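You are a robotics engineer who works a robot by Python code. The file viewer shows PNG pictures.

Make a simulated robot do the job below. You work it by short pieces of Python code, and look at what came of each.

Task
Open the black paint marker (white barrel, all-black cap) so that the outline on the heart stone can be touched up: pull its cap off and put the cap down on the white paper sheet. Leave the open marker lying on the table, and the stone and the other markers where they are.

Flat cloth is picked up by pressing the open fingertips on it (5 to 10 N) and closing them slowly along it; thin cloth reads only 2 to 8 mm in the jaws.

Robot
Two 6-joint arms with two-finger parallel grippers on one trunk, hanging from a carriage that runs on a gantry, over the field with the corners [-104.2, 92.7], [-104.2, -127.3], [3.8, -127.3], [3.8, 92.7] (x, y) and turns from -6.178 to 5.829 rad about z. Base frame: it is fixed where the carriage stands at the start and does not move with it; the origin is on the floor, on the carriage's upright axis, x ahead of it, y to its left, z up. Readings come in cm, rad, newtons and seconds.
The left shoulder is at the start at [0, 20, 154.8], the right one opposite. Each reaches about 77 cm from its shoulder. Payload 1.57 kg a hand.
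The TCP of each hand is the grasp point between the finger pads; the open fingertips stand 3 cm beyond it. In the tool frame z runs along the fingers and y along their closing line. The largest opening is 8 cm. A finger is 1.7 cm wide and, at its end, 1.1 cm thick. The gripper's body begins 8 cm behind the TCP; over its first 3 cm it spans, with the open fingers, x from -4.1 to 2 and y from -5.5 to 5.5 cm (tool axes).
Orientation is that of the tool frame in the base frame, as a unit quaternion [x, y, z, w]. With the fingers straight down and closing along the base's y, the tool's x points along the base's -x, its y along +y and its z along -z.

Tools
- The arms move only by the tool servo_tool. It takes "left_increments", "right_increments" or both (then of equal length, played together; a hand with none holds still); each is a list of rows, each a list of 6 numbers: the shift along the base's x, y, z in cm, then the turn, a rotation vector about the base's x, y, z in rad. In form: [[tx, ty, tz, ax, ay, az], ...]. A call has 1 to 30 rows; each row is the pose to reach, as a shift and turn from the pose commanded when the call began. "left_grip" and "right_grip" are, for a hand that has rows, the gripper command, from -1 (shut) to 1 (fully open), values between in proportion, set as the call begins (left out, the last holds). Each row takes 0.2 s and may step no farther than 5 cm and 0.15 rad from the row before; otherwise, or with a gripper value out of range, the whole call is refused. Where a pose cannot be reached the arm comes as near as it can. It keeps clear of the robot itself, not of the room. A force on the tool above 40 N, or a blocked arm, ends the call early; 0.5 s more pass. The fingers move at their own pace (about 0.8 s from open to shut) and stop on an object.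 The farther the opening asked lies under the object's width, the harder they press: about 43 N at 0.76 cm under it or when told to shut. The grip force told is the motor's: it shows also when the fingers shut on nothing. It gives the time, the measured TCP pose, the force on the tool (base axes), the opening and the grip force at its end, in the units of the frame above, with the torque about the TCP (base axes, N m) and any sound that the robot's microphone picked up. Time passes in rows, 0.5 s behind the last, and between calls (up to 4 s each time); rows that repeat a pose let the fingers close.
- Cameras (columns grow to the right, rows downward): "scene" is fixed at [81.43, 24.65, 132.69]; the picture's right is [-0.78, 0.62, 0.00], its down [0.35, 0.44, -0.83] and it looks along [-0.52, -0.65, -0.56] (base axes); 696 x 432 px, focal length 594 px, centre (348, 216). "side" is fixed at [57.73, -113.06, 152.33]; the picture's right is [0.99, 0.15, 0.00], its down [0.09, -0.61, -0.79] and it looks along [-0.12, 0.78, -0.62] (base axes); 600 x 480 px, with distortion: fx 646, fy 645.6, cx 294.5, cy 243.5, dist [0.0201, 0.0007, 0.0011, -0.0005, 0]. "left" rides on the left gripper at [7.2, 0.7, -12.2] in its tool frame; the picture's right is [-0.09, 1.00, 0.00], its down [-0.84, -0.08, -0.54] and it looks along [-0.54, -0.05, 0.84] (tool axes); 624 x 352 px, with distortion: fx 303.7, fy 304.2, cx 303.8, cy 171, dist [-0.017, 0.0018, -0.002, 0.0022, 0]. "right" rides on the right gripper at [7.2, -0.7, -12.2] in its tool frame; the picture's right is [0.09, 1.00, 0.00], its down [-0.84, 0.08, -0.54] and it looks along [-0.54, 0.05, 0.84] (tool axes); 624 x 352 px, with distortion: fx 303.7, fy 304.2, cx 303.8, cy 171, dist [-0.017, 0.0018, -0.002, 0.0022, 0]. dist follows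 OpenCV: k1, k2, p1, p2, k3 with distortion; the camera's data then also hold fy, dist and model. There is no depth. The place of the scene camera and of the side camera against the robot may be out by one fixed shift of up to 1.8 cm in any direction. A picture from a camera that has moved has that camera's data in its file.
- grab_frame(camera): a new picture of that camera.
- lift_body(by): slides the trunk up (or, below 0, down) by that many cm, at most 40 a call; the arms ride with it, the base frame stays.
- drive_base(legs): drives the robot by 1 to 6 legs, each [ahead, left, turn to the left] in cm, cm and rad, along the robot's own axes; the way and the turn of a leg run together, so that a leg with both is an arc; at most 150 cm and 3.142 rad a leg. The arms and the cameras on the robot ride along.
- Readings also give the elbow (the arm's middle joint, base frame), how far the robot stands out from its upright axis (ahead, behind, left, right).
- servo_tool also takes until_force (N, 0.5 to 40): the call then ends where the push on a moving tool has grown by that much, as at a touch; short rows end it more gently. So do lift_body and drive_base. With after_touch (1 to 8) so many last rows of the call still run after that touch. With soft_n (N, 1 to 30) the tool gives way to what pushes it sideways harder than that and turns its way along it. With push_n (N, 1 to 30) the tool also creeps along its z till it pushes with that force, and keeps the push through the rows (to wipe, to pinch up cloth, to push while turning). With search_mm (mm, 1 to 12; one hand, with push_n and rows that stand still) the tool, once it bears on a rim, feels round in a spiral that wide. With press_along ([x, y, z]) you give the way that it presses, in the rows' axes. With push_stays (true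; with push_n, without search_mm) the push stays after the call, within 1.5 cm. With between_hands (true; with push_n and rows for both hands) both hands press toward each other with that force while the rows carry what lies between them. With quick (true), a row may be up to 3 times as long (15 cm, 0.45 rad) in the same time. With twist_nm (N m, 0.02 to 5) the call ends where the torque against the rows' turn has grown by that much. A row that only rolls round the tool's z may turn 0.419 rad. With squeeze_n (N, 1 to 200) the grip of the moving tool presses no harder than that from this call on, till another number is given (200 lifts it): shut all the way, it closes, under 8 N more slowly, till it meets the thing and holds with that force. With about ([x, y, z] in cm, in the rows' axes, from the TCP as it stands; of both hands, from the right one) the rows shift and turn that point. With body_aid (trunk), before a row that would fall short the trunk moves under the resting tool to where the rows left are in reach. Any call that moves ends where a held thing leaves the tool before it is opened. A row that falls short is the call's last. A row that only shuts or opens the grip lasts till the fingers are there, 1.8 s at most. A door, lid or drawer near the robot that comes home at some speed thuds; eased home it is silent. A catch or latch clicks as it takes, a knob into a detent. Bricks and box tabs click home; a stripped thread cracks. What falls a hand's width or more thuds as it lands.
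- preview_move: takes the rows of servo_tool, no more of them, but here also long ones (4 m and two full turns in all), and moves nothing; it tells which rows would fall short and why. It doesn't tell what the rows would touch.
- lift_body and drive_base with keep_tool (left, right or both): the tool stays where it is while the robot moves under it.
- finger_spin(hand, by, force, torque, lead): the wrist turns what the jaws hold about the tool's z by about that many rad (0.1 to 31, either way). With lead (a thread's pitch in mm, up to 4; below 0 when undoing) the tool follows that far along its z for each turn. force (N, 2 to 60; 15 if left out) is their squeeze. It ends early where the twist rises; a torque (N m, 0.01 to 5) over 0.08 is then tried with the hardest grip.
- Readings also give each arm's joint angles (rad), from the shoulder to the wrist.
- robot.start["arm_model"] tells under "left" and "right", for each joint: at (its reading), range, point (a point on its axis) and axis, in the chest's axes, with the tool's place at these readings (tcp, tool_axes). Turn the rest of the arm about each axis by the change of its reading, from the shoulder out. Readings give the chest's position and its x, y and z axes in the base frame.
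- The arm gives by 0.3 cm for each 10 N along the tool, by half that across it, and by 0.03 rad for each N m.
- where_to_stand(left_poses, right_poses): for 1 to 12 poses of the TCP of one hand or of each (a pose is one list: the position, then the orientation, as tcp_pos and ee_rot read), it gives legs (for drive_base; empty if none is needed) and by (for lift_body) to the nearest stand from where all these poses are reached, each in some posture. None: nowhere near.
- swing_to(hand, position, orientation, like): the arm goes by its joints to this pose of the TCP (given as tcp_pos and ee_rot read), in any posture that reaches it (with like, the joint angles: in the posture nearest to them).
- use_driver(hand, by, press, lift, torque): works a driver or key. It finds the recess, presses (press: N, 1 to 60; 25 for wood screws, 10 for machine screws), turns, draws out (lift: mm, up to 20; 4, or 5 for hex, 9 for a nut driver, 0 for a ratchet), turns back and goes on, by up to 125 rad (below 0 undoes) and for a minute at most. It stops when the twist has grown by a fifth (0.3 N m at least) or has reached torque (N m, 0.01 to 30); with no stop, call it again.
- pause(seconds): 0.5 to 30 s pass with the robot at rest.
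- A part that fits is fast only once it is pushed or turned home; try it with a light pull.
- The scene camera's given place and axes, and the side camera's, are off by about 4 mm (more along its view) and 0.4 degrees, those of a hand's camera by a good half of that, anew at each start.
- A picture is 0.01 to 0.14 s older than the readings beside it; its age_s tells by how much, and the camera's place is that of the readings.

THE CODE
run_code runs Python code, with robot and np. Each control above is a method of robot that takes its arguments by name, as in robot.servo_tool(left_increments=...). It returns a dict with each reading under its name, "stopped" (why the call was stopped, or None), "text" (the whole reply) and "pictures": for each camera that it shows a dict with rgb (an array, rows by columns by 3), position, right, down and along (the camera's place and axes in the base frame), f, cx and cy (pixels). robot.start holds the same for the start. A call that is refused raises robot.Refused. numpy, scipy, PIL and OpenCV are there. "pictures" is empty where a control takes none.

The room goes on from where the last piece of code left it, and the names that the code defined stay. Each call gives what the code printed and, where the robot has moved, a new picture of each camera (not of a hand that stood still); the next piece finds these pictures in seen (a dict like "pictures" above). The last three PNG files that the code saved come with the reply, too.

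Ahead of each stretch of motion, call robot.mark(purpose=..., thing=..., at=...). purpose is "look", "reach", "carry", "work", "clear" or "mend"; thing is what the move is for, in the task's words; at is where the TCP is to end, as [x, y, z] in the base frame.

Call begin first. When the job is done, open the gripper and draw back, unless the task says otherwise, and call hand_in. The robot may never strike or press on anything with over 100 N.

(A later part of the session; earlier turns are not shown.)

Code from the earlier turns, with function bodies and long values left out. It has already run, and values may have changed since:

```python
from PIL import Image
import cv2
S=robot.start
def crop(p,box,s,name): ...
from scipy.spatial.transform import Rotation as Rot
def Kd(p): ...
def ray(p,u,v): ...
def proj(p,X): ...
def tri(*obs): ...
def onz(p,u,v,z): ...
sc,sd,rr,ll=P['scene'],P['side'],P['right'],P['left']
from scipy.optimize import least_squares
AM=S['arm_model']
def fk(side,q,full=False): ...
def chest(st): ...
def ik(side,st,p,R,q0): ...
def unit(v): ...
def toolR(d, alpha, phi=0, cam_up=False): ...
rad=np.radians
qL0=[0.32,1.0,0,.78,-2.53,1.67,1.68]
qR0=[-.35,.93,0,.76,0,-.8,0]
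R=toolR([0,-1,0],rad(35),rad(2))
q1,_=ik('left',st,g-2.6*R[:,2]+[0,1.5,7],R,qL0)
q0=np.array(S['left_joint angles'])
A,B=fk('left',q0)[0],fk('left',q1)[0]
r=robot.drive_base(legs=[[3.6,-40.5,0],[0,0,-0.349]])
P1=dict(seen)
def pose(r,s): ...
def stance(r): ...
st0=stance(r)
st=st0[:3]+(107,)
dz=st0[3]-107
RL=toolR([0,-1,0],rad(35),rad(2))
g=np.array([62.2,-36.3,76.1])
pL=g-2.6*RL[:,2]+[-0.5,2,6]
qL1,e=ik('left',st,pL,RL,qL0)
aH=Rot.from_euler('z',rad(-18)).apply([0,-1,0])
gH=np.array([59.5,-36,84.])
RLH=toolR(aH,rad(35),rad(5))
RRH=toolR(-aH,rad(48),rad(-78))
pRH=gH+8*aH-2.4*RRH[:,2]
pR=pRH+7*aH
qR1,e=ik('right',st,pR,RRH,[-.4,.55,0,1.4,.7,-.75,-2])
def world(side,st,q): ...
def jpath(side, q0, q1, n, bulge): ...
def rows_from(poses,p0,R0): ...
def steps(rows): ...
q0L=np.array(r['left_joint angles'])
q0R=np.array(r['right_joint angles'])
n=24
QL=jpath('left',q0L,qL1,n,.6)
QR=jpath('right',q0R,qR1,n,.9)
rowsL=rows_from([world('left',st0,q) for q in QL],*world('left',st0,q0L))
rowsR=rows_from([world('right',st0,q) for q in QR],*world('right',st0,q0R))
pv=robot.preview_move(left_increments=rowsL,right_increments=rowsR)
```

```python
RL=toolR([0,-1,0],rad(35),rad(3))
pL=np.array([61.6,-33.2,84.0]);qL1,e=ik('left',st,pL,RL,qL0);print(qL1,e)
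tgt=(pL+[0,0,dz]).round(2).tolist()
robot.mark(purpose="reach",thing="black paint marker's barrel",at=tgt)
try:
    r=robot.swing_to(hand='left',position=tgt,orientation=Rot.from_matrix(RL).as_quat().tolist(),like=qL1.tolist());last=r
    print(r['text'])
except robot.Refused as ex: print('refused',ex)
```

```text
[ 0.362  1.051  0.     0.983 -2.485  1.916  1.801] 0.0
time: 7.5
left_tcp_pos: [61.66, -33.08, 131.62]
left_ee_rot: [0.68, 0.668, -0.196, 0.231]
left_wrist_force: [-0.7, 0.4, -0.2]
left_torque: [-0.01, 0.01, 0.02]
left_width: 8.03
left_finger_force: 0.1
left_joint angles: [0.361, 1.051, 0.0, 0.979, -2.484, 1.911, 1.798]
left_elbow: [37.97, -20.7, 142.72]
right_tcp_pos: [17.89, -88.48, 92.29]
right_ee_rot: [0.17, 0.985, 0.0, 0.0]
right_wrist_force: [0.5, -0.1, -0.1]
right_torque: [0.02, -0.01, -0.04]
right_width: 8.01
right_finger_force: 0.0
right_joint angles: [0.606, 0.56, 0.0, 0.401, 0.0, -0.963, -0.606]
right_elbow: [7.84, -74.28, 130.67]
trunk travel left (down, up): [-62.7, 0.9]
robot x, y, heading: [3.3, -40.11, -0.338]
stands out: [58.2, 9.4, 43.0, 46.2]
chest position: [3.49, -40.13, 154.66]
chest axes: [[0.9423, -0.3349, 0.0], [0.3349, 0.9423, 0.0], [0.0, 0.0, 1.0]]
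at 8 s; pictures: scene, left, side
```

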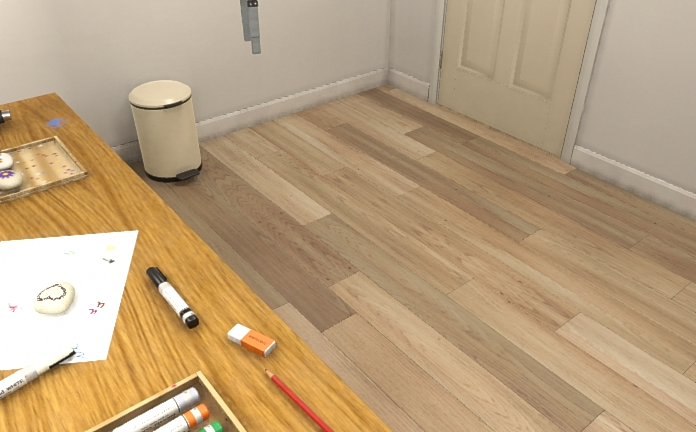

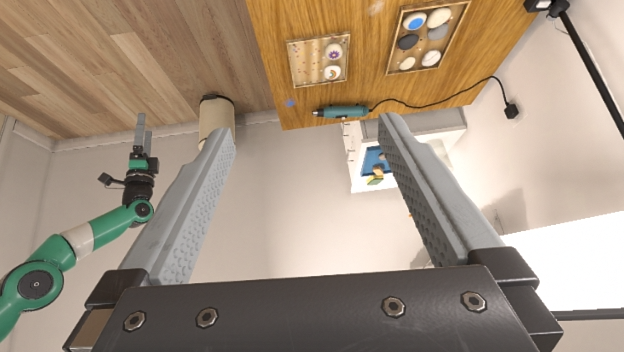

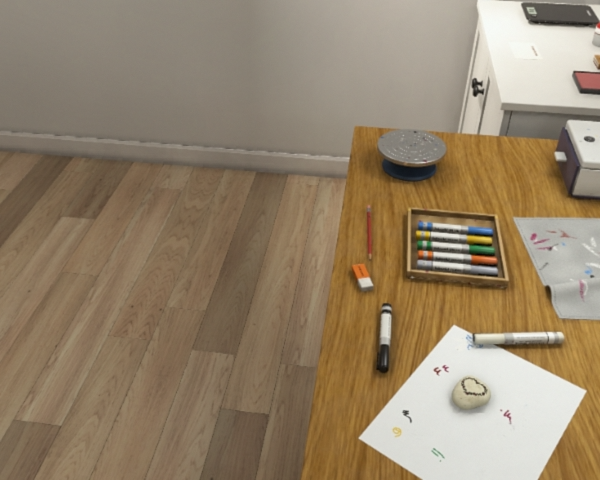

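```python
for yaw,phL,gH in ((-15,10,[60,-36,84]),(-15,12,[60.5,-36,84]),(-18,12,[60,-36,84])):
    aH=Rot.from_euler('z',rad(yaw)).apply([0,-1,0]);gH=np.array(gH,float)
    RLH=toolR(aH,rad(35),rad(phL));print('L hand',ik('left',st,gH-2.6*RLH[:,2],RLH,qL0))
    RRH=toolR(-aH,rad(48),rad(-80));pRH=gH+8*aH-2.4*RRH[:,2]
    print('R hand',pRH,ik('right',st,pRH,RRH,[-.4,.55,0,1.4,.7,-.75,-2]))
    pR=pRH+6*aH;print('R ready',pR,ik('right',st,pR,RRH,[-.4,.55,0,1.4,.7,-.75,-2]))
yaw,phL,gH=-15,10,np.array([60,-36,84.])
aH=Rot.from_euler('z',rad(yaw)).apply([0,-1,0])
RRH=toolR(-aH,rad(48),rad(-80));pRH=gH+8*aH-2.4*RRH[:,2];pR=pRH+5*aH-1.5*RRH[:,2]
qR1,e=ik('right',st,pR,RRH,[-.4,.55,0,1.4,.7,-.75,-2]);print(pR,qR1,e)
def smooth(n):
    t=np.linspace(0,1,n+1)[1:];return 0.5*t+0.5*(3*t*t-2*t**3)
def line(p0,R0,p1,R1,n):
    w=Rot.from_matrix(R1@R0.T).as_rotvec()
    return [(p0+(np.array(p1)-p0)*t,Rot.from_rotvec(w*t).as_matrix()@R0) for t in smooth(n)]
p0,R0=pose(last,'right')
q0R=np.array(last['right_joint angles']);st0=stance(last)
ps=[world('right',st0,q0R+(qR1-q0R)*t) for t in smooth(21)]
ps[-1]=(pR+[0,0,dz],RRH)
rowsR=rows_from(ps,p0,R0);print(steps(rowsR));print(np.round([p for p,_ in ps],1))
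print(robot.preview_move(right_increments=rowsR)['text'])
```

```text
L hand (array([ 0.344,  1.066,  0.   ,  1.034, -2.433,  2.002,  1.589]), 0.0)
R hand [ 55.94020439 -45.04085481  84.27886394] (array([-0.38 ,  0.494,  0.   ,  1.43 ,  0.907, -0.712, -2.279]), 0.0)
R ready [ 54.38729012 -50.83640977  84.27886394] (array([-0.233,  0.447,  0.   ,  1.51 ,  1.012, -0.843, -2.353]), 0.0)
L hand (array([ 0.348,  1.056,  0.   ,  1.051, -2.431,  1.981,  1.571]), 0.0)
R hand [ 56.44020439 -45.04085481  84.27886394] (array([-0.38 ,  0.511,  0.   ,  1.399,  0.919, -0.704, -2.296]), 0.0)
R ready [ 54.88729012 -50.83640977  84.27886394] (array([-0.235,  0.464,  0.   ,  1.481,  1.02 , -0.836, -2.365]), 0.0)
L hand (array([ 0.348,  1.068,  0.   ,  1.023, -2.424,  1.998,  1.522]), 0.0)
R hand [ 55.47260641 -44.81599135  84.27886394] (array([-0.412,  0.459,  0.   ,  1.49 ,  0.791, -0.67 , -2.168]), 0.0)
R ready [ 53.61850445 -50.52233045  84.27886394] (array([-0.264,  0.398,  0.   ,  1.593,  0.914, -0.8  , -2.256]), 0.0)
[ 53.40283213 -50.69138907  84.45315391] [-0.234  0.416  0.     1.57   0.99  -0.858 -2.319] 0.0
(np.float64(4.47), 0.15768271515580043)
[[ 19.6 -88.4  92.5]
 [ 21.7 -88.4  93.1]
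 [ 24.1 -88.2  93.9]
 [ 26.9 -87.8  94.8]
 [ 29.8 -87.2  96. ]
 [ 32.9 -86.3  97.5]
 [ 36.1 -85.1  99.2]
 [ 39.2 -83.5 101.1]
 [ 42.2 -81.6 103.3]
 [ 45.1 -79.3 105.7]
 [ 47.6 -76.7 108.3]
 [ 49.8 -73.9 111. ]
 [ 51.6 -70.9 113.7]
 [ 52.9 -67.9 116.5]
 [ 53.9 -64.8 119.3]
 [ 54.4 -61.8 122. ]
 [ 54.6 -59.  124.5]
 [ 54.5 -56.5 126.8]
 [ 54.3 -54.2 128.9]
 [ 53.8 -52.3 130.7]
 [ 53.4 -50.7 132.1]]
every row is in reach
at 8 s; pictures: scene, side
```

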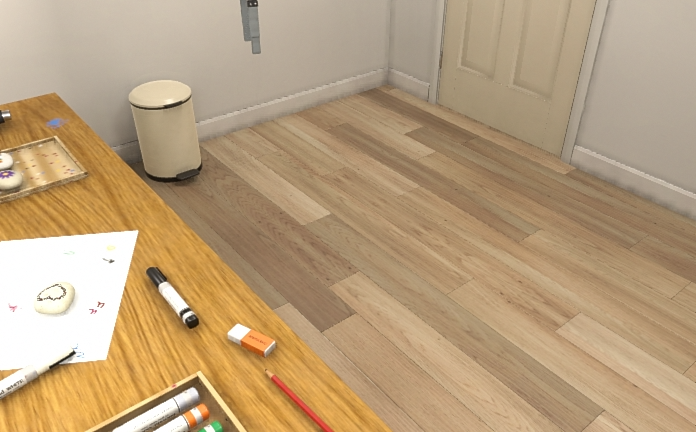

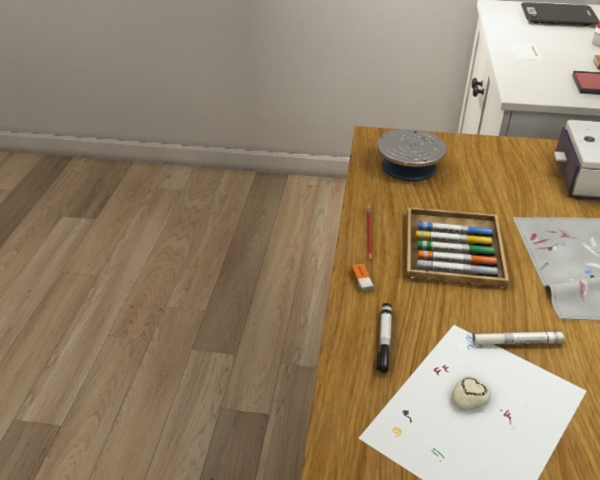

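```python
yaw,phL,gH=-18,13,np.array([60.5,-36,84.])
aH=Rot.from_euler('z',rad(yaw)).apply([0,-1,0])
RRH=toolR(-aH,rad(48),rad(-80));pRH=gH+8*aH-2.4*RRH[:,2];pR=pRH+5*aH-1.5*RRH[:,2]
qR1,e=ik('right',st,pR,RRH,[-.4,.55,0,1.4,.7,-.75,-2]);print(pR,qR1,e)
ps=[world('right',st0,q0R+(qR1-q0R)*t) for t in smooth(23)]
ps[-1]=(pR+[0,0,dz],RRH)
rowsR=rows_from(ps,p0,R0);print(steps(rowsR))
robot.mark(purpose="reach",thing="black paint marker's cap",at=(pR+[0,0,dz]).round(1).tolist())
r=robot.servo_tool(right_increments=rowsR,right_grip=0.15);print(r['stopped'],r['right_tcp_pos'],r['right_joint angles'],r['chest position'])
if r['stopped'] is None and np.linalg.norm(np.array(r['right_tcp_pos'])-ps[-1][0])<1:
    robot.mark(purpose="reach",thing="black paint marker's barrel",at=pL.tolist())
    r=robot.lift_body(by=-40);print(r['stopped'],r['left_tcp_pos'],r['chest position'])
    if r['stopped'] is None:
        r=robot.lift_body(by=float(max(107-r['chest position'][2],83.8-r['left_tcp_pos'][2])))
last=r;print(r['text'])
```

```text
[ 53.14298542 -50.32598595  84.45315391] [-0.268  0.384  0.     1.623  0.897 -0.807 -2.234] 0.0
(np.float64(4.1), 0.14170058614120754)
None [53.29, -50.54, 132.16] [-0.265, 0.389, 0.0, 1.614, 0.897, -0.808, -2.243] [3.49, -40.13, 154.66]
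None [61.6, -33.23, 91.68] [3.57, -39.94, 114.86]
time: 19.5
left_tcp_pos: [61.65, -33.2, 83.81]
left_ee_rot: [0.68, 0.668, -0.196, 0.231]
left_wrist_force: [0.8, 0.5, 0.3]
left_torque: [0.0, -0.04, 0.0]
left_width: 8.03
left_finger_force: 0.0
left_joint angles: [0.361, 1.052, 0.0, 0.979, -2.484, 1.911, 1.798]
left_elbow: [37.84, -20.79, 95.17]
right_tcp_pos: [53.38, -50.49, 84.45]
right_ee_rot: [0.624, -0.412, 0.294, -0.595]
right_wrist_force: [0.6, 0.0, -0.2]
right_torque: [0.03, 0.01, 0.0]
right_width: 4.58
right_finger_force: 0.1
right_joint angles: [-0.267, 0.391, 0.0, 1.618, 0.894, -0.808, -2.236]
right_elbow: [11.31, -60.09, 80.28]
trunk travel left (down, up): [-14.9, 48.7]
robot x, y, heading: [3.3, -40.11, -0.338]
stands out: [58.2, 9.4, 43.0, 27.7]
chest position: [3.51, -39.91, 106.91]
chest axes: [[0.9423, -0.3349, 0.0001], [0.3349, 0.9423, 0.0], [-0.0001, 0.0, 1.0]]
at 19 s; pictures: scene, right, left, side
```

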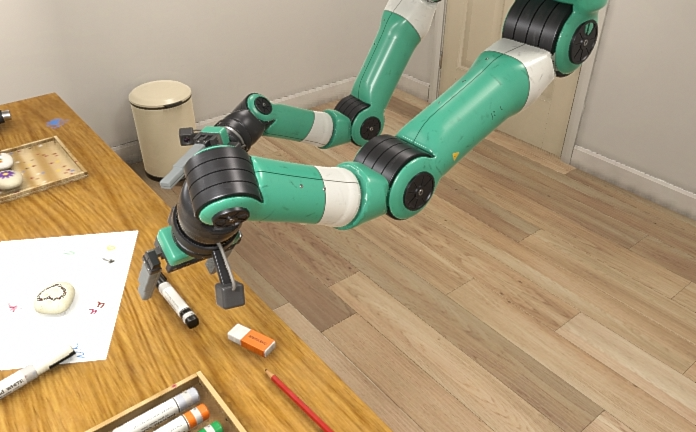

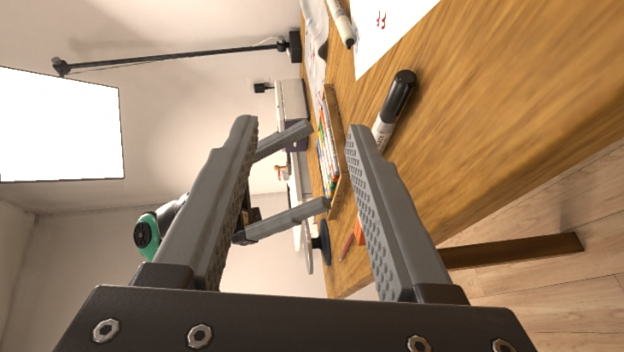

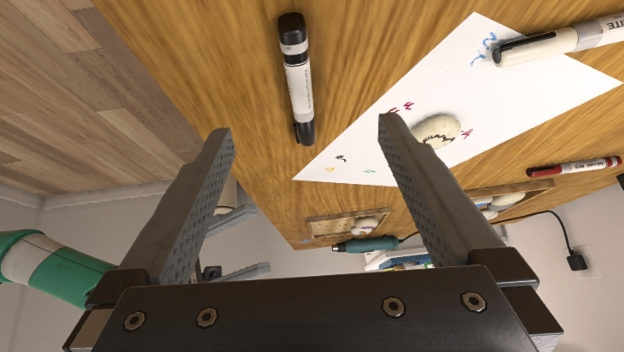

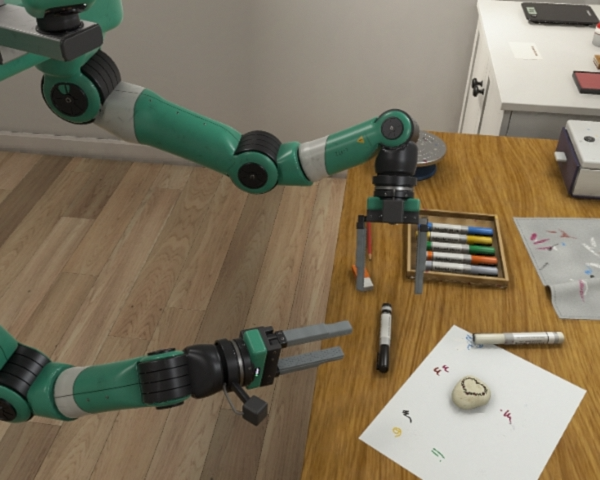

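```python
P2=dict(seen)
crop(P2['left'],(250,0,350,160),7,'a.png')
crop(P2['right'],(320,20,440,160),7,'b.png')
crop(P2['left'],(280,0,624,200),4,'c.png')
L,Rr=P2['left'],P2['right']
print('paper c2',tri((L,474,11),(Rr,356,81)))
print('paper c1',tri((L,292,179),(P1['right'],563,286)))
print('cap end',tri((L,306,138),(Rr,405,79)))
```

```text
paper c2 (array([ 72.7, -34.4,  75. ]), [0.04, 0.04])
paper c1 (array([ 59.03, -58.08,  75.29]), [0.13, 0.13])
cap end (array([ 61.61, -46.23,  75.73]), [0.0, 0.0])
at 19 s; pictures: a.png, b.png, c.png
```

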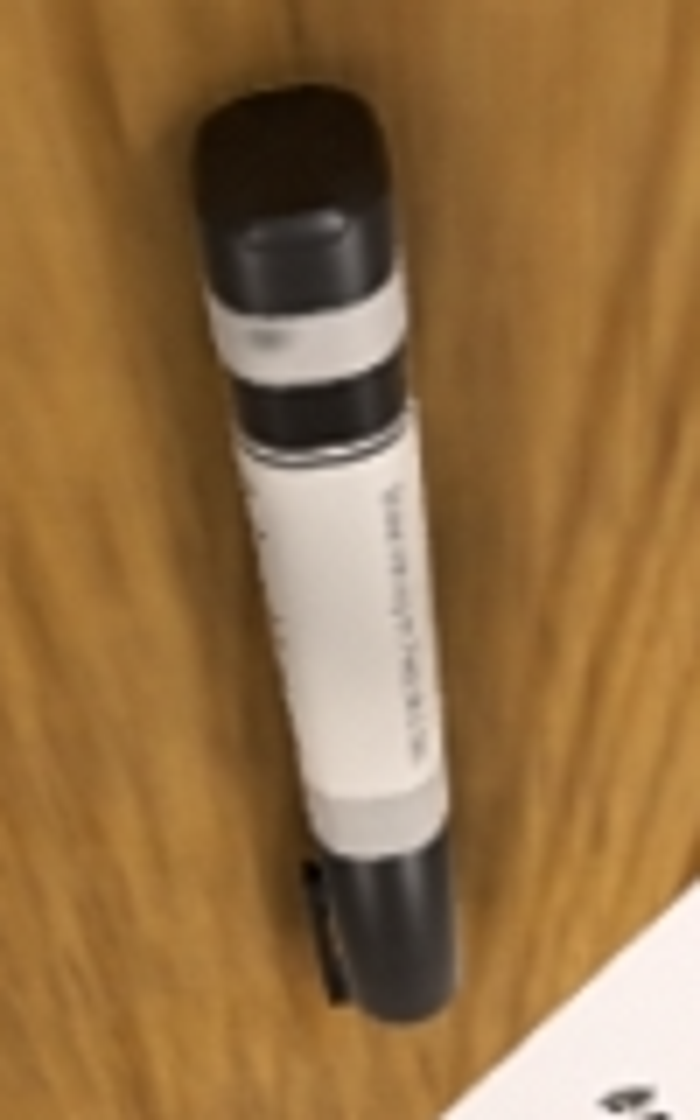

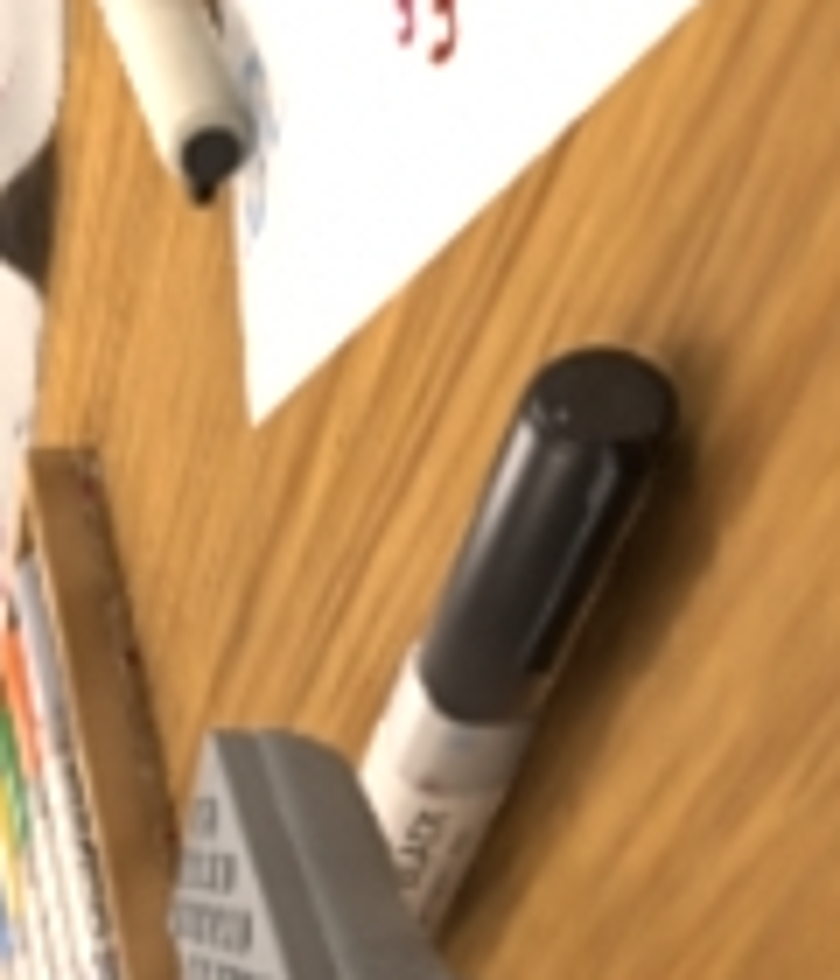

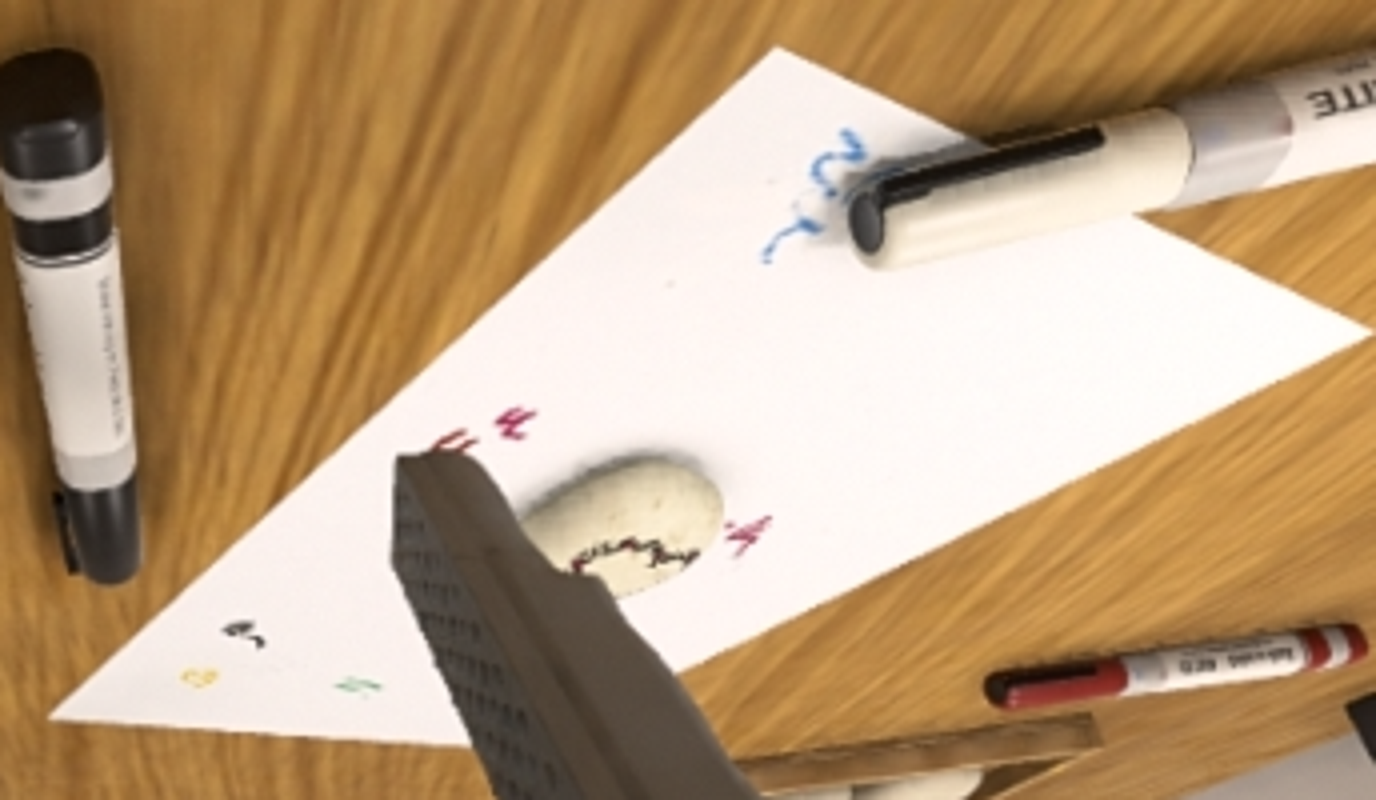

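```python
for n,(u,v) in dict(tail=(293,158),mid=(345,560),joint=(378,790),capend=(402,968)).items():
    print(n,onz(L,250+u/7-.5,v/7-.5,75.85))
print('R capend',onz(Rr,320+600/7-.5,20+400/7-.5,75.85),'joint',onz(Rr,320+478/7-.5,20+680/7-.5,75.85))
print(tri((L,250+402/7-.5,968/7-.5),(Rr,320+600/7-.5,20+400/7-.5)),tri((L,250+378/7-.5,790/7-.5),(Rr,320+478/7-.5,20+680/7-.5)),tri((L,280+778/4-.5,45/4-.5),(Rr,320+254/7-.5,20+430/7-.5)))
def overlay(p,pts,box,s,name):
    im=np.array(Image.fromarray(p['rgb']).crop(box).resize(((box[2]-box[0])*s,(box[3]-box[1])*s),Image.BICUBIC))
    for u,v in proj(p,pts): cv2.circle(im,(int((u+.5-box[0])*s),int((v+.5-box[1])*s)),3,(255,0,0),-1)
    Image.fromarray(im).save(name)
def tips(r,s):
    p,R=pose(r,s);w=r[s+'_width']/2
    return [p+R@np.array([x,y,3]) for x in (-.85,.85) for y in (-w,w,-w-1.1,w+1.1)]
overlay(L,tips(last,'left')+tips(last,'right'),(180,90,440,290),5,'a.png')
overlay(Rr,tips(last,'left')+tips(last,'right'),(200,90,400,240),6,'b.png')
overlay(P2['side'],np.array(tips(last,'left')+tips(last,'right'))-[0.05,.55,-1.1],(310,250,450,380),7,'c.png')
```

```text
tail [ 61.75 -32.59  75.85]
mid [ 61.72 -37.43  75.85]
joint [ 61.72 -41.57  75.85]
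capend [ 61.71 -45.98  75.85]
R capend [ 61.53 -46.56  75.85] joint [ 61.47 -41.94  75.85]
(array([ 61.73, -46.32,  75.69]), [0.03, 0.03]) (array([ 61.69, -41.69,  75.75]), [0.04, 0.04]) (array([ 72.71, -34.39,  75.01]), [0.03, 0.03])
at 19 s; pictures: a.png, b.png, c.png
```

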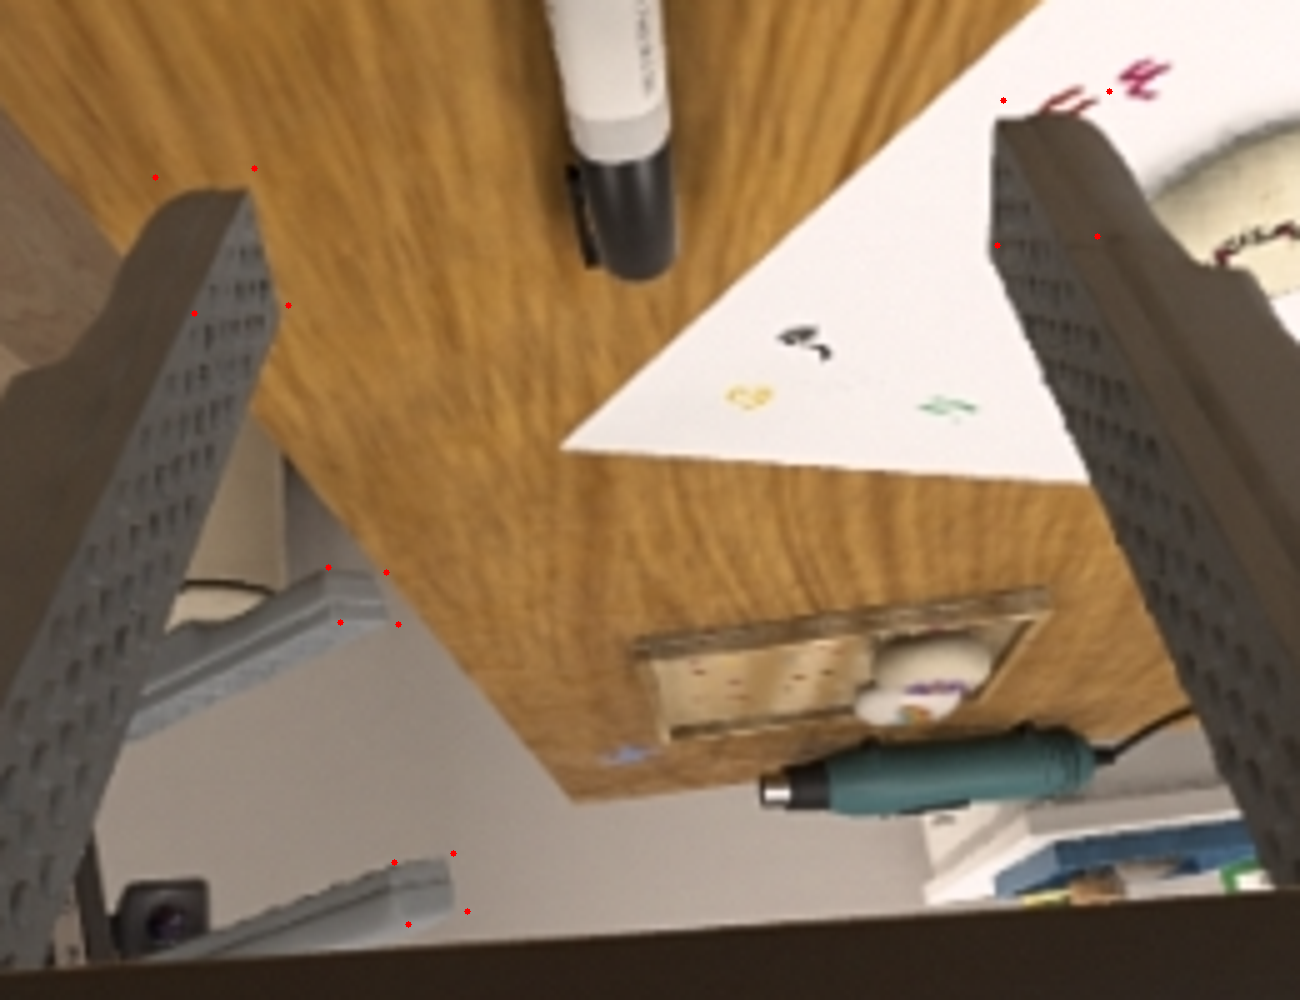

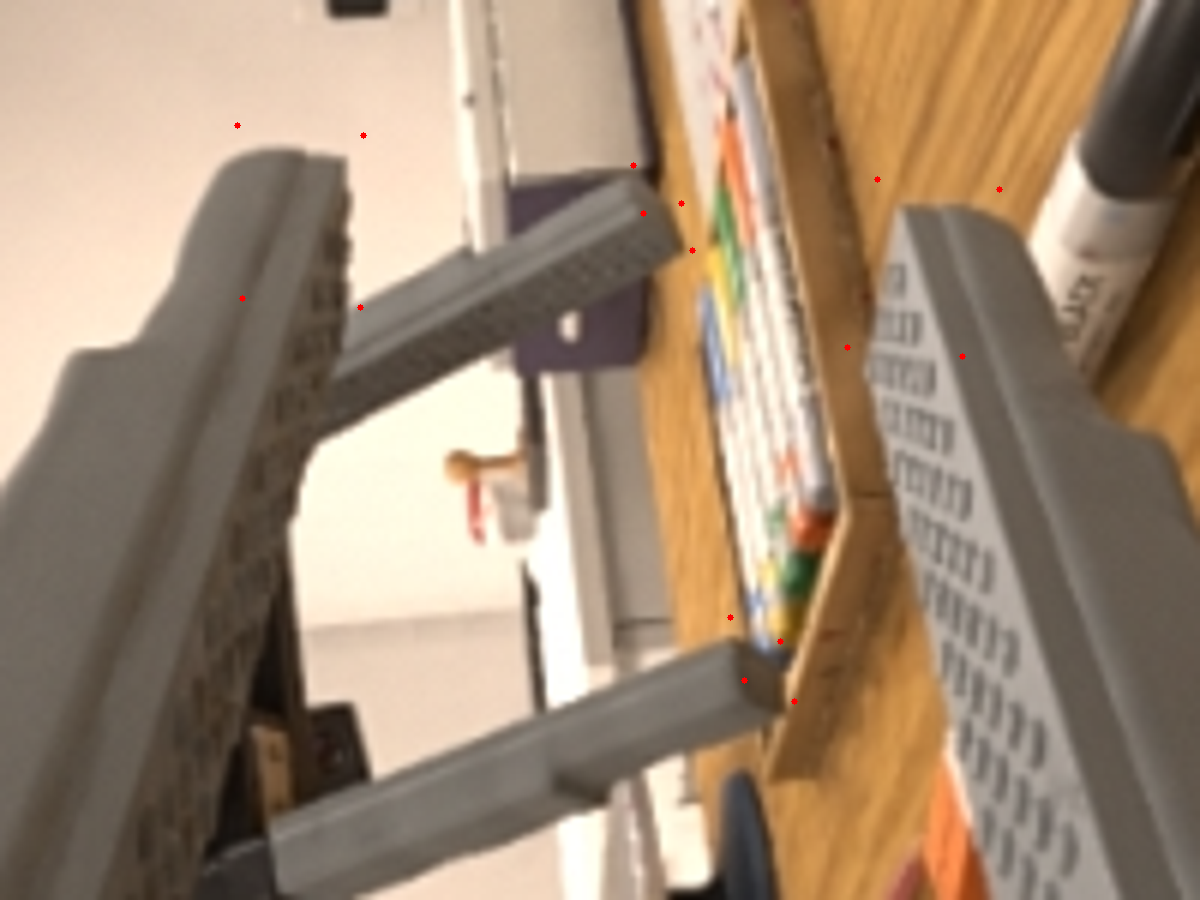

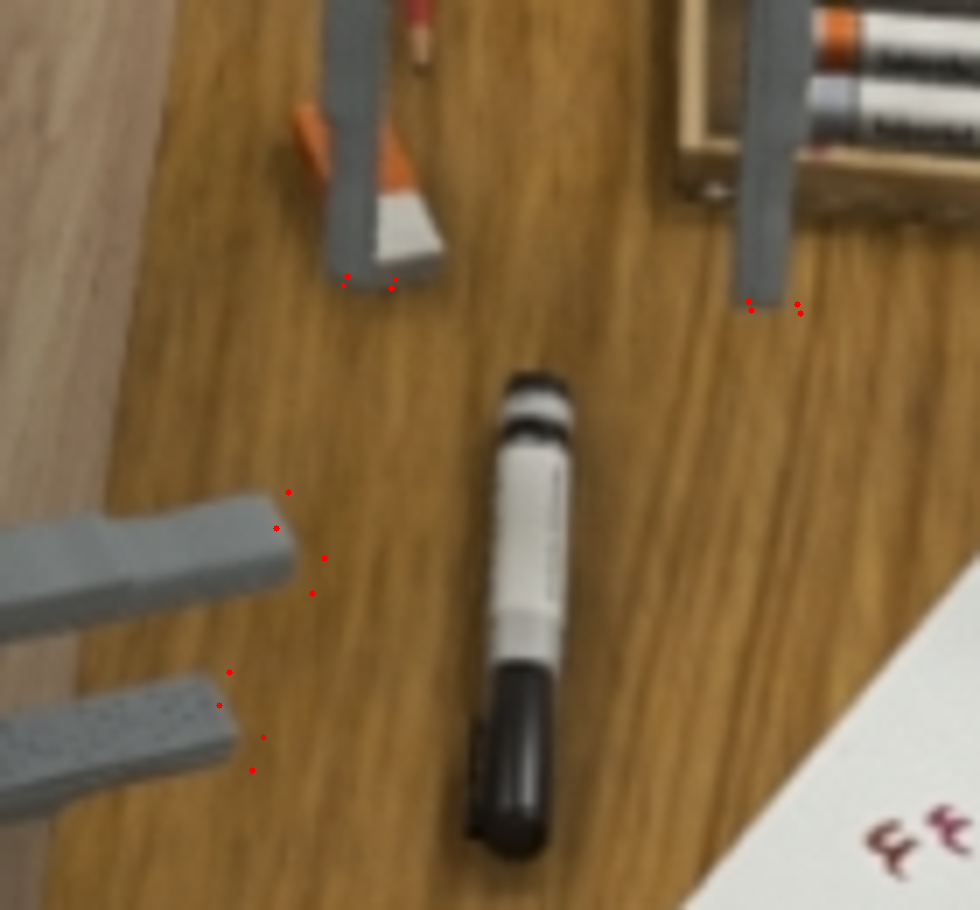

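```python
st=stance(last)
RG=toolR([0,-1,0],rad(35),0);pG=np.array([61.73,-35.4,77.95])
print(ik('left',st,pG,RG,qL0))
p0,R0=pose(last,'left')
ps=line(p0,R0,pG,RG,8)
rows=rows_from(ps,p0,R0)
pv=robot.preview_move(left_increments=rows)['text'];print(pv)
if 'every row' in pv:
    robot.mark(purpose="reach",thing="black paint marker's barrel",at=pG.tolist())
    r=robot.servo_tool(left_increments=rows,left_grip=-0.1,until_force=4);last=r;print(r['text'])
```

```text
(array([ 0.315,  1.045,  0.   ,  0.742, -2.522,  1.732,  1.718]), 0.0)
every row is in reach
time: 22.4
left_tcp_pos: [61.78, -35.39, 78.07]
left_ee_rot: [0.676, 0.674, -0.212, 0.212]
left_wrist_force: [-0.7, 0.0, -0.8]
left_torque: [0.01, 0.04, -0.03]
left_width: 3.62
left_finger_force: 0.0
left_joint angles: [0.318, 1.049, 0.0, 0.735, -2.524, 1.731, 1.71]
left_elbow: [38.12, -21.99, 94.59]
right_tcp_pos: [53.28, -50.43, 84.33]
right_ee_rot: [0.624, -0.412, 0.294, -0.595]
right_wrist_force: [0.2, 0.7, 0.1]
right_torque: [0.0, -0.02, 0.02]
right_width: 4.58
right_finger_force: 0.1
right_joint angles: [-0.267, 0.389, 0.0, 1.614, 0.895, -0.806, -2.239]
right_elbow: [11.35, -59.95, 80.59]
left joints allow a turn about the tool's z of: [4.712, -1.222]
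trunk travel left (down, up): [-14.9, 48.7]
robot x, y, heading: [3.3, -40.11, -0.338]
stands out: [56.9, 9.4, 41.4, 27.7]
chest position: [3.5, -39.91, 106.93]
chest axes: [[0.9423, -0.3349, 0.0], [0.3349, 0.9423, 0.0], [0.0, 0.0, 1.0]]
at 22 s; pictures: scene, left, side
```

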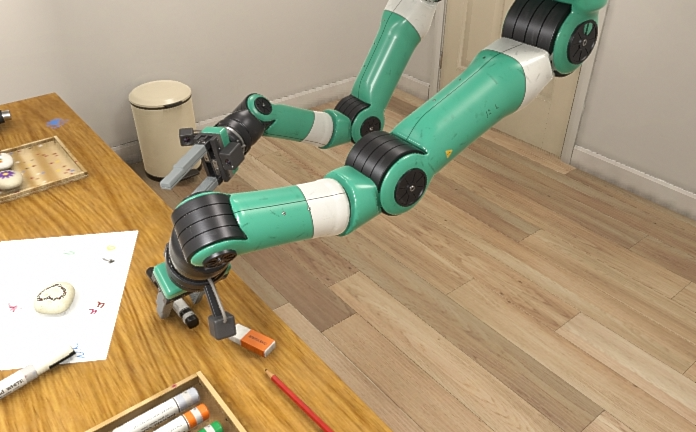

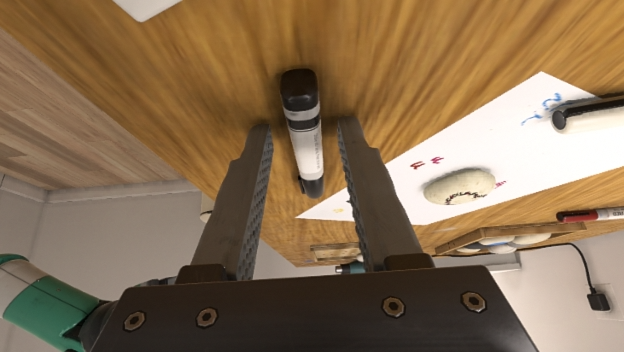

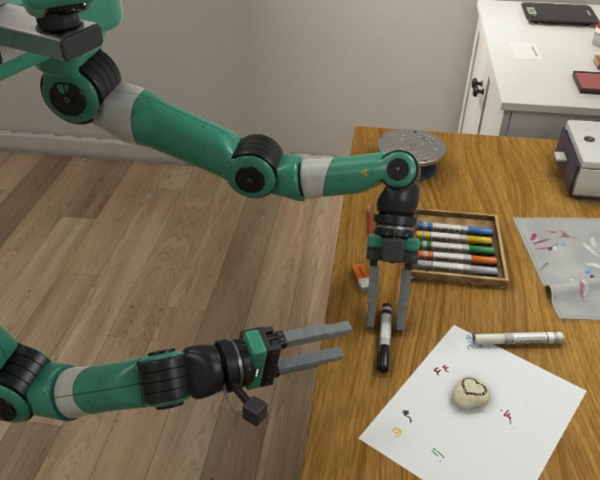

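```python
P3=dict(seen);P3['right']=robot.grab_frame(camera='right')['pictures']['right']
crop(P3['right'],(300,50,440,200),7,'a.png')
crop(P3['left'],(230,50,390,210),6,'b.png')
print(tri((P3['left'],541,71),(L,474,11),(Rr,356,81)))
```

```text
(array([ 72.7 , -34.41,  75.01]), [0.02, 0.04, 0.05])
at 22 s; pictures: a.png, b.png
```

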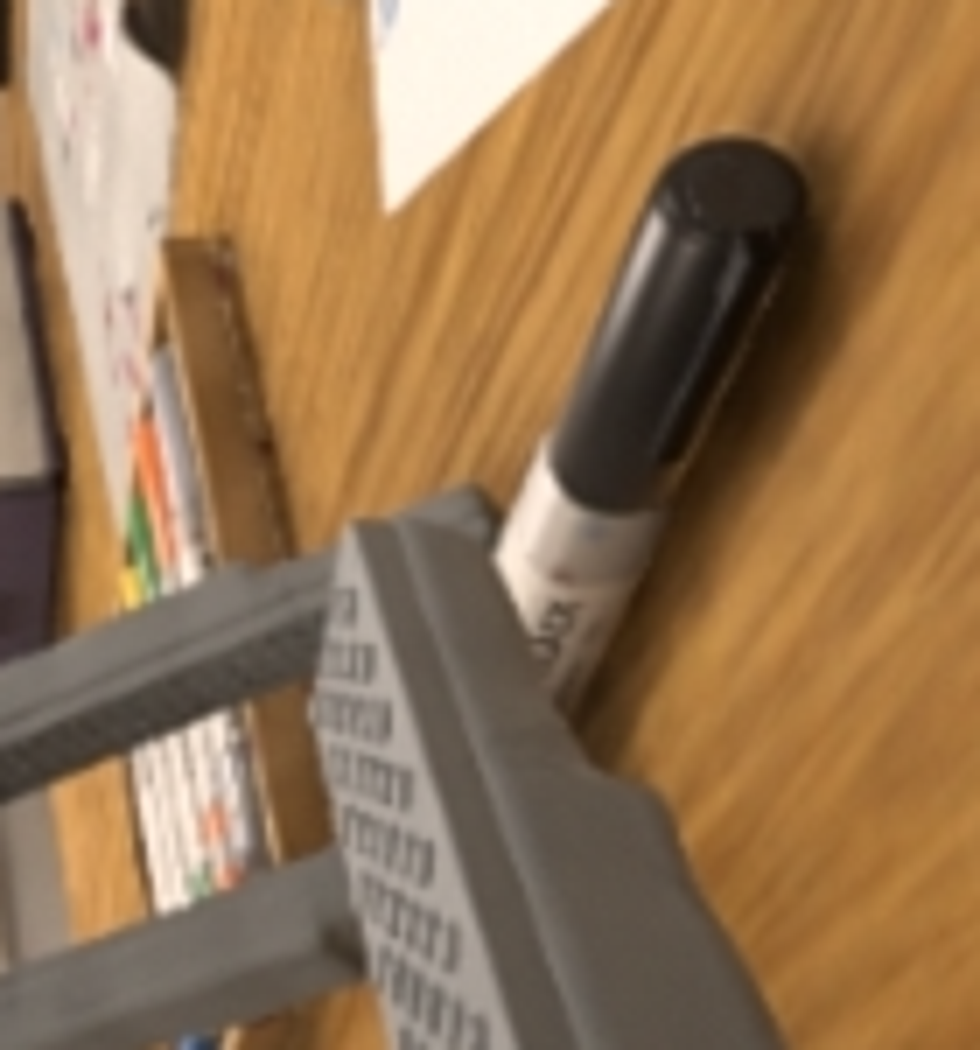

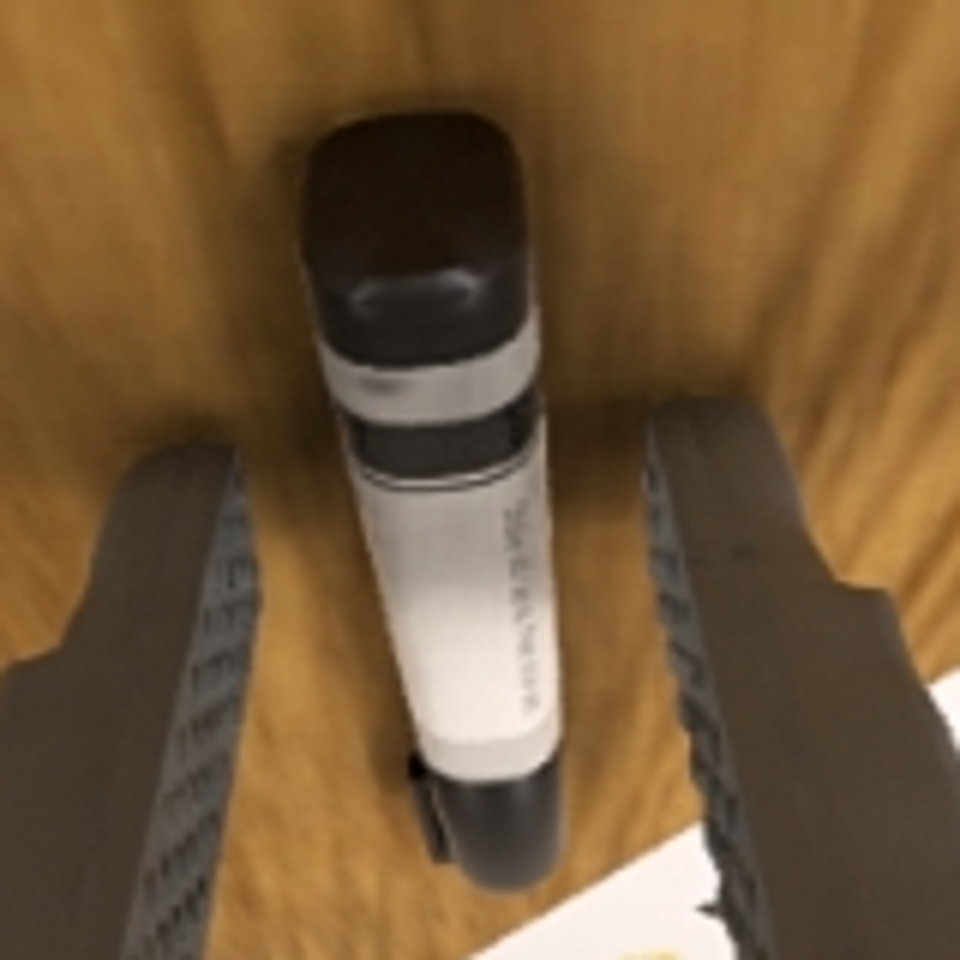

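```python
robot.mark(purpose="reach",thing="black paint marker's barrel",at=[61.75,-35.4,77.85])
r=robot.servo_tool(left_increments=[[0,0,-0.2,0,0,0]]*3,left_grip=-1);last=r;print(r['text'])
pGrip,RGrip=pose(r,'left')
RLH=toolR(aH,rad(35),rad(phL));pLH=gH-2.6*RLH[:,2]
print(ik('left',stance(r),pLH,RLH,qL0))
# lift first, turning as it rises
w=Rot.from_matrix(RLH@RGrip.T).as_rotvec()
def liftpath(n):
    out=[]
    for t in smooth(n):
        s=np.clip((t-.12)/.88,0,1);s=s*s*(3-2*s)
        d=pLH-pGrip;out.append((pGrip+np.array([d[0]*s,d[1]*s,d[2]*t]),Rot.from_rotvec(w*s).as_matrix()@RGrip))
    return out
rows=rows_from(liftpath(7),pGrip,RGrip);print(steps(rows),robot.preview_move(left_increments=rows)['text'])
```

```text
time: 23.1
left_tcp_pos: [61.74, -35.34, 78.03]
left_ee_rot: [0.676, 0.673, -0.212, 0.212]
left_wrist_force: [-1.1, 0.9, 6.0]
left_mean force: [-3.13, 0.25, 5.33]
left_torque: [0.0, 0.09, 0.02]
left_width: 1.49
left_finger_force: 43.3
left_joint angles: [0.318, 1.049, 0.0, 0.733, -2.522, 1.731, 1.709]
left_elbow: [38.1, -21.98, 94.62]
right_tcp_pos: [53.28, -50.4, 84.31]
right_ee_rot: [0.624, -0.412, 0.294, -0.596]
right_wrist_force: [0.1, -0.1, 0.6]
right_mean force: [0.21, -0.16, 0.23]
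right_torque: [-0.03, -0.02, 0.0]
right_width: 4.58
right_finger_force: 0.0
right_joint angles: [-0.267, 0.389, 0.0, 1.614, 0.895, -0.806, -2.241]
right_elbow: [11.35, -59.95, 80.59]
left joints allow a turn about the tool's z of: [4.712, -1.222]
trunk travel left (down, up): [-14.9, 48.7]
robot x, y, heading: [3.29, -40.11, -0.338]
stands out: [56.2, 9.4, 41.5, 27.7]
chest position: [3.49, -39.89, 106.94]
chest axes: [[0.9423, -0.3348, 0.0], [0.3348, 0.9423, 0.0001], [0.0, -0.0001, 1.0]]
(array([ 0.346,  1.075,  0.   ,  1.006, -2.427,  1.975,  1.508]), 0.0)
(np.float64(1.5), 0.11240426720199445) every row is in reach
at 23 s; pictures: scene, left, side
```

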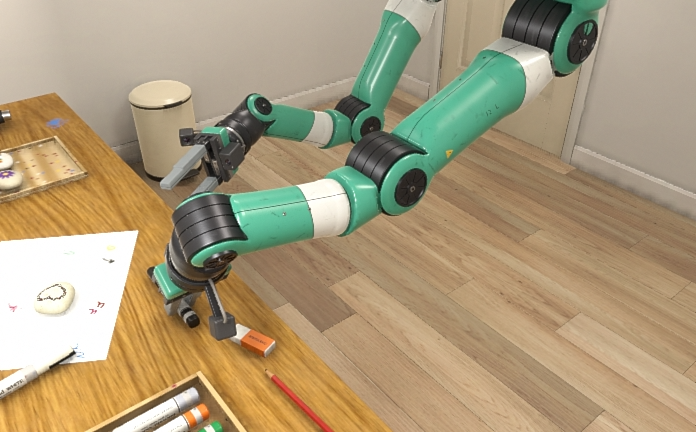

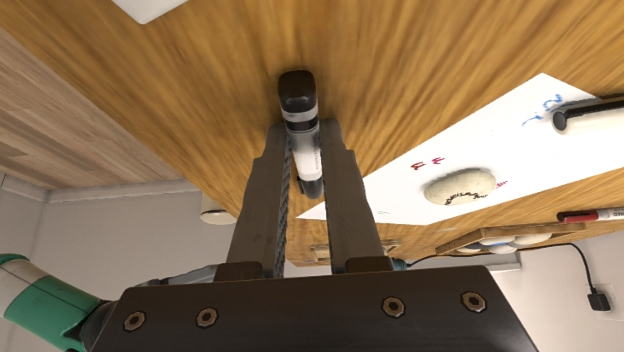

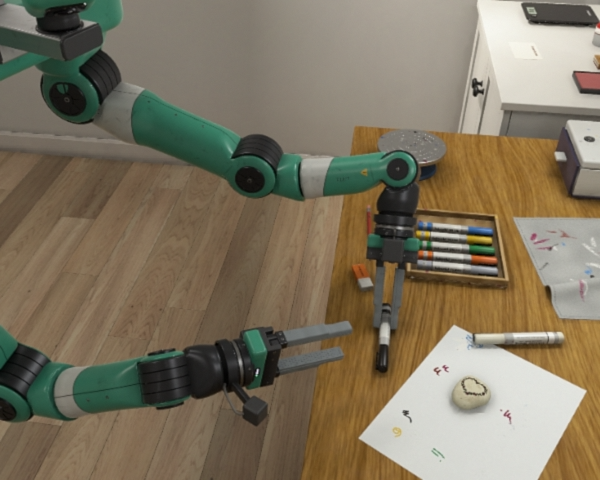

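```python
P4=dict(seen)
robot.mark(purpose="carry",thing="black paint marker",at=pLH.round(1).tolist())
r=robot.servo_tool(left_increments=rows);last=r;print(r['text'])
P5={k:robot.grab_frame(camera=k)['pictures'][k] for k in ('left','right','side','scene')}
pl,Rl=pose(r,'left')
mk=[RGrip.T@(np.array(x)-pGrip) for x in ([61.74,-32.55,75.82],[61.70,-41.7,75.8],[61.68,-46.3,75.8])]
W=[pl+Rl@m for m in mk];print(np.round(W,2))
overlay(P5['right'],W,(220,40,400,220),6,'a.png')
overlay(P5['left'],W,(230,50,390,210),6,'b.png')
crop(P5['side'],(310,240,450,380),7,'c.png')
```

```text
time: 25.0
left_tcp_pos: [60.49, -34.5, 85.83]
left_ee_rot: [0.785, 0.532, -0.179, 0.262]
left_wrist_force: [0.1, -0.1, -0.1]
left_torque: [0.03, -0.05, -0.03]
left_width: 1.49
left_finger_force: 42.8
left_joint angles: [0.349, 1.068, 0.0, 1.011, -2.429, 1.976, 1.511]
left_elbow: [38.38, -21.12, 95.31]
right_tcp_pos: [53.27, -50.42, 84.32]
right_ee_rot: [0.624, -0.412, 0.294, -0.596]
right_wrist_force: [0.3, 0.1, 0.9]
right_torque: [0.01, 0.01, 0.03]
right_width: 4.58
right_finger_force: 0.1
right_joint angles: [-0.267, 0.389, 0.0, 1.614, 0.895, -0.806, -2.239]
right_elbow: [11.67, -59.96, 80.38]
left joints allow a turn about the tool's z of: [4.363, -1.396]
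trunk travel left (down, up): [-14.9, 48.7]
robot x, y, heading: [3.3, -40.11, -0.338]
stands out: [54.4, 9.4, 42.2, 27.7]
chest position: [3.49, -39.91, 106.93]
chest axes: [[0.9423, -0.3349, -0.0001], [0.3349, 0.9423, 0.0], [0.0001, 0.0, 1.0]]
[[ 61.79 -31.99  83.67]
 [ 59.   -40.71  83.67]
 [ 57.6  -45.09  83.68]]
at 25 s; pictures: scene, left, side, a.png, b.png, c.png
```

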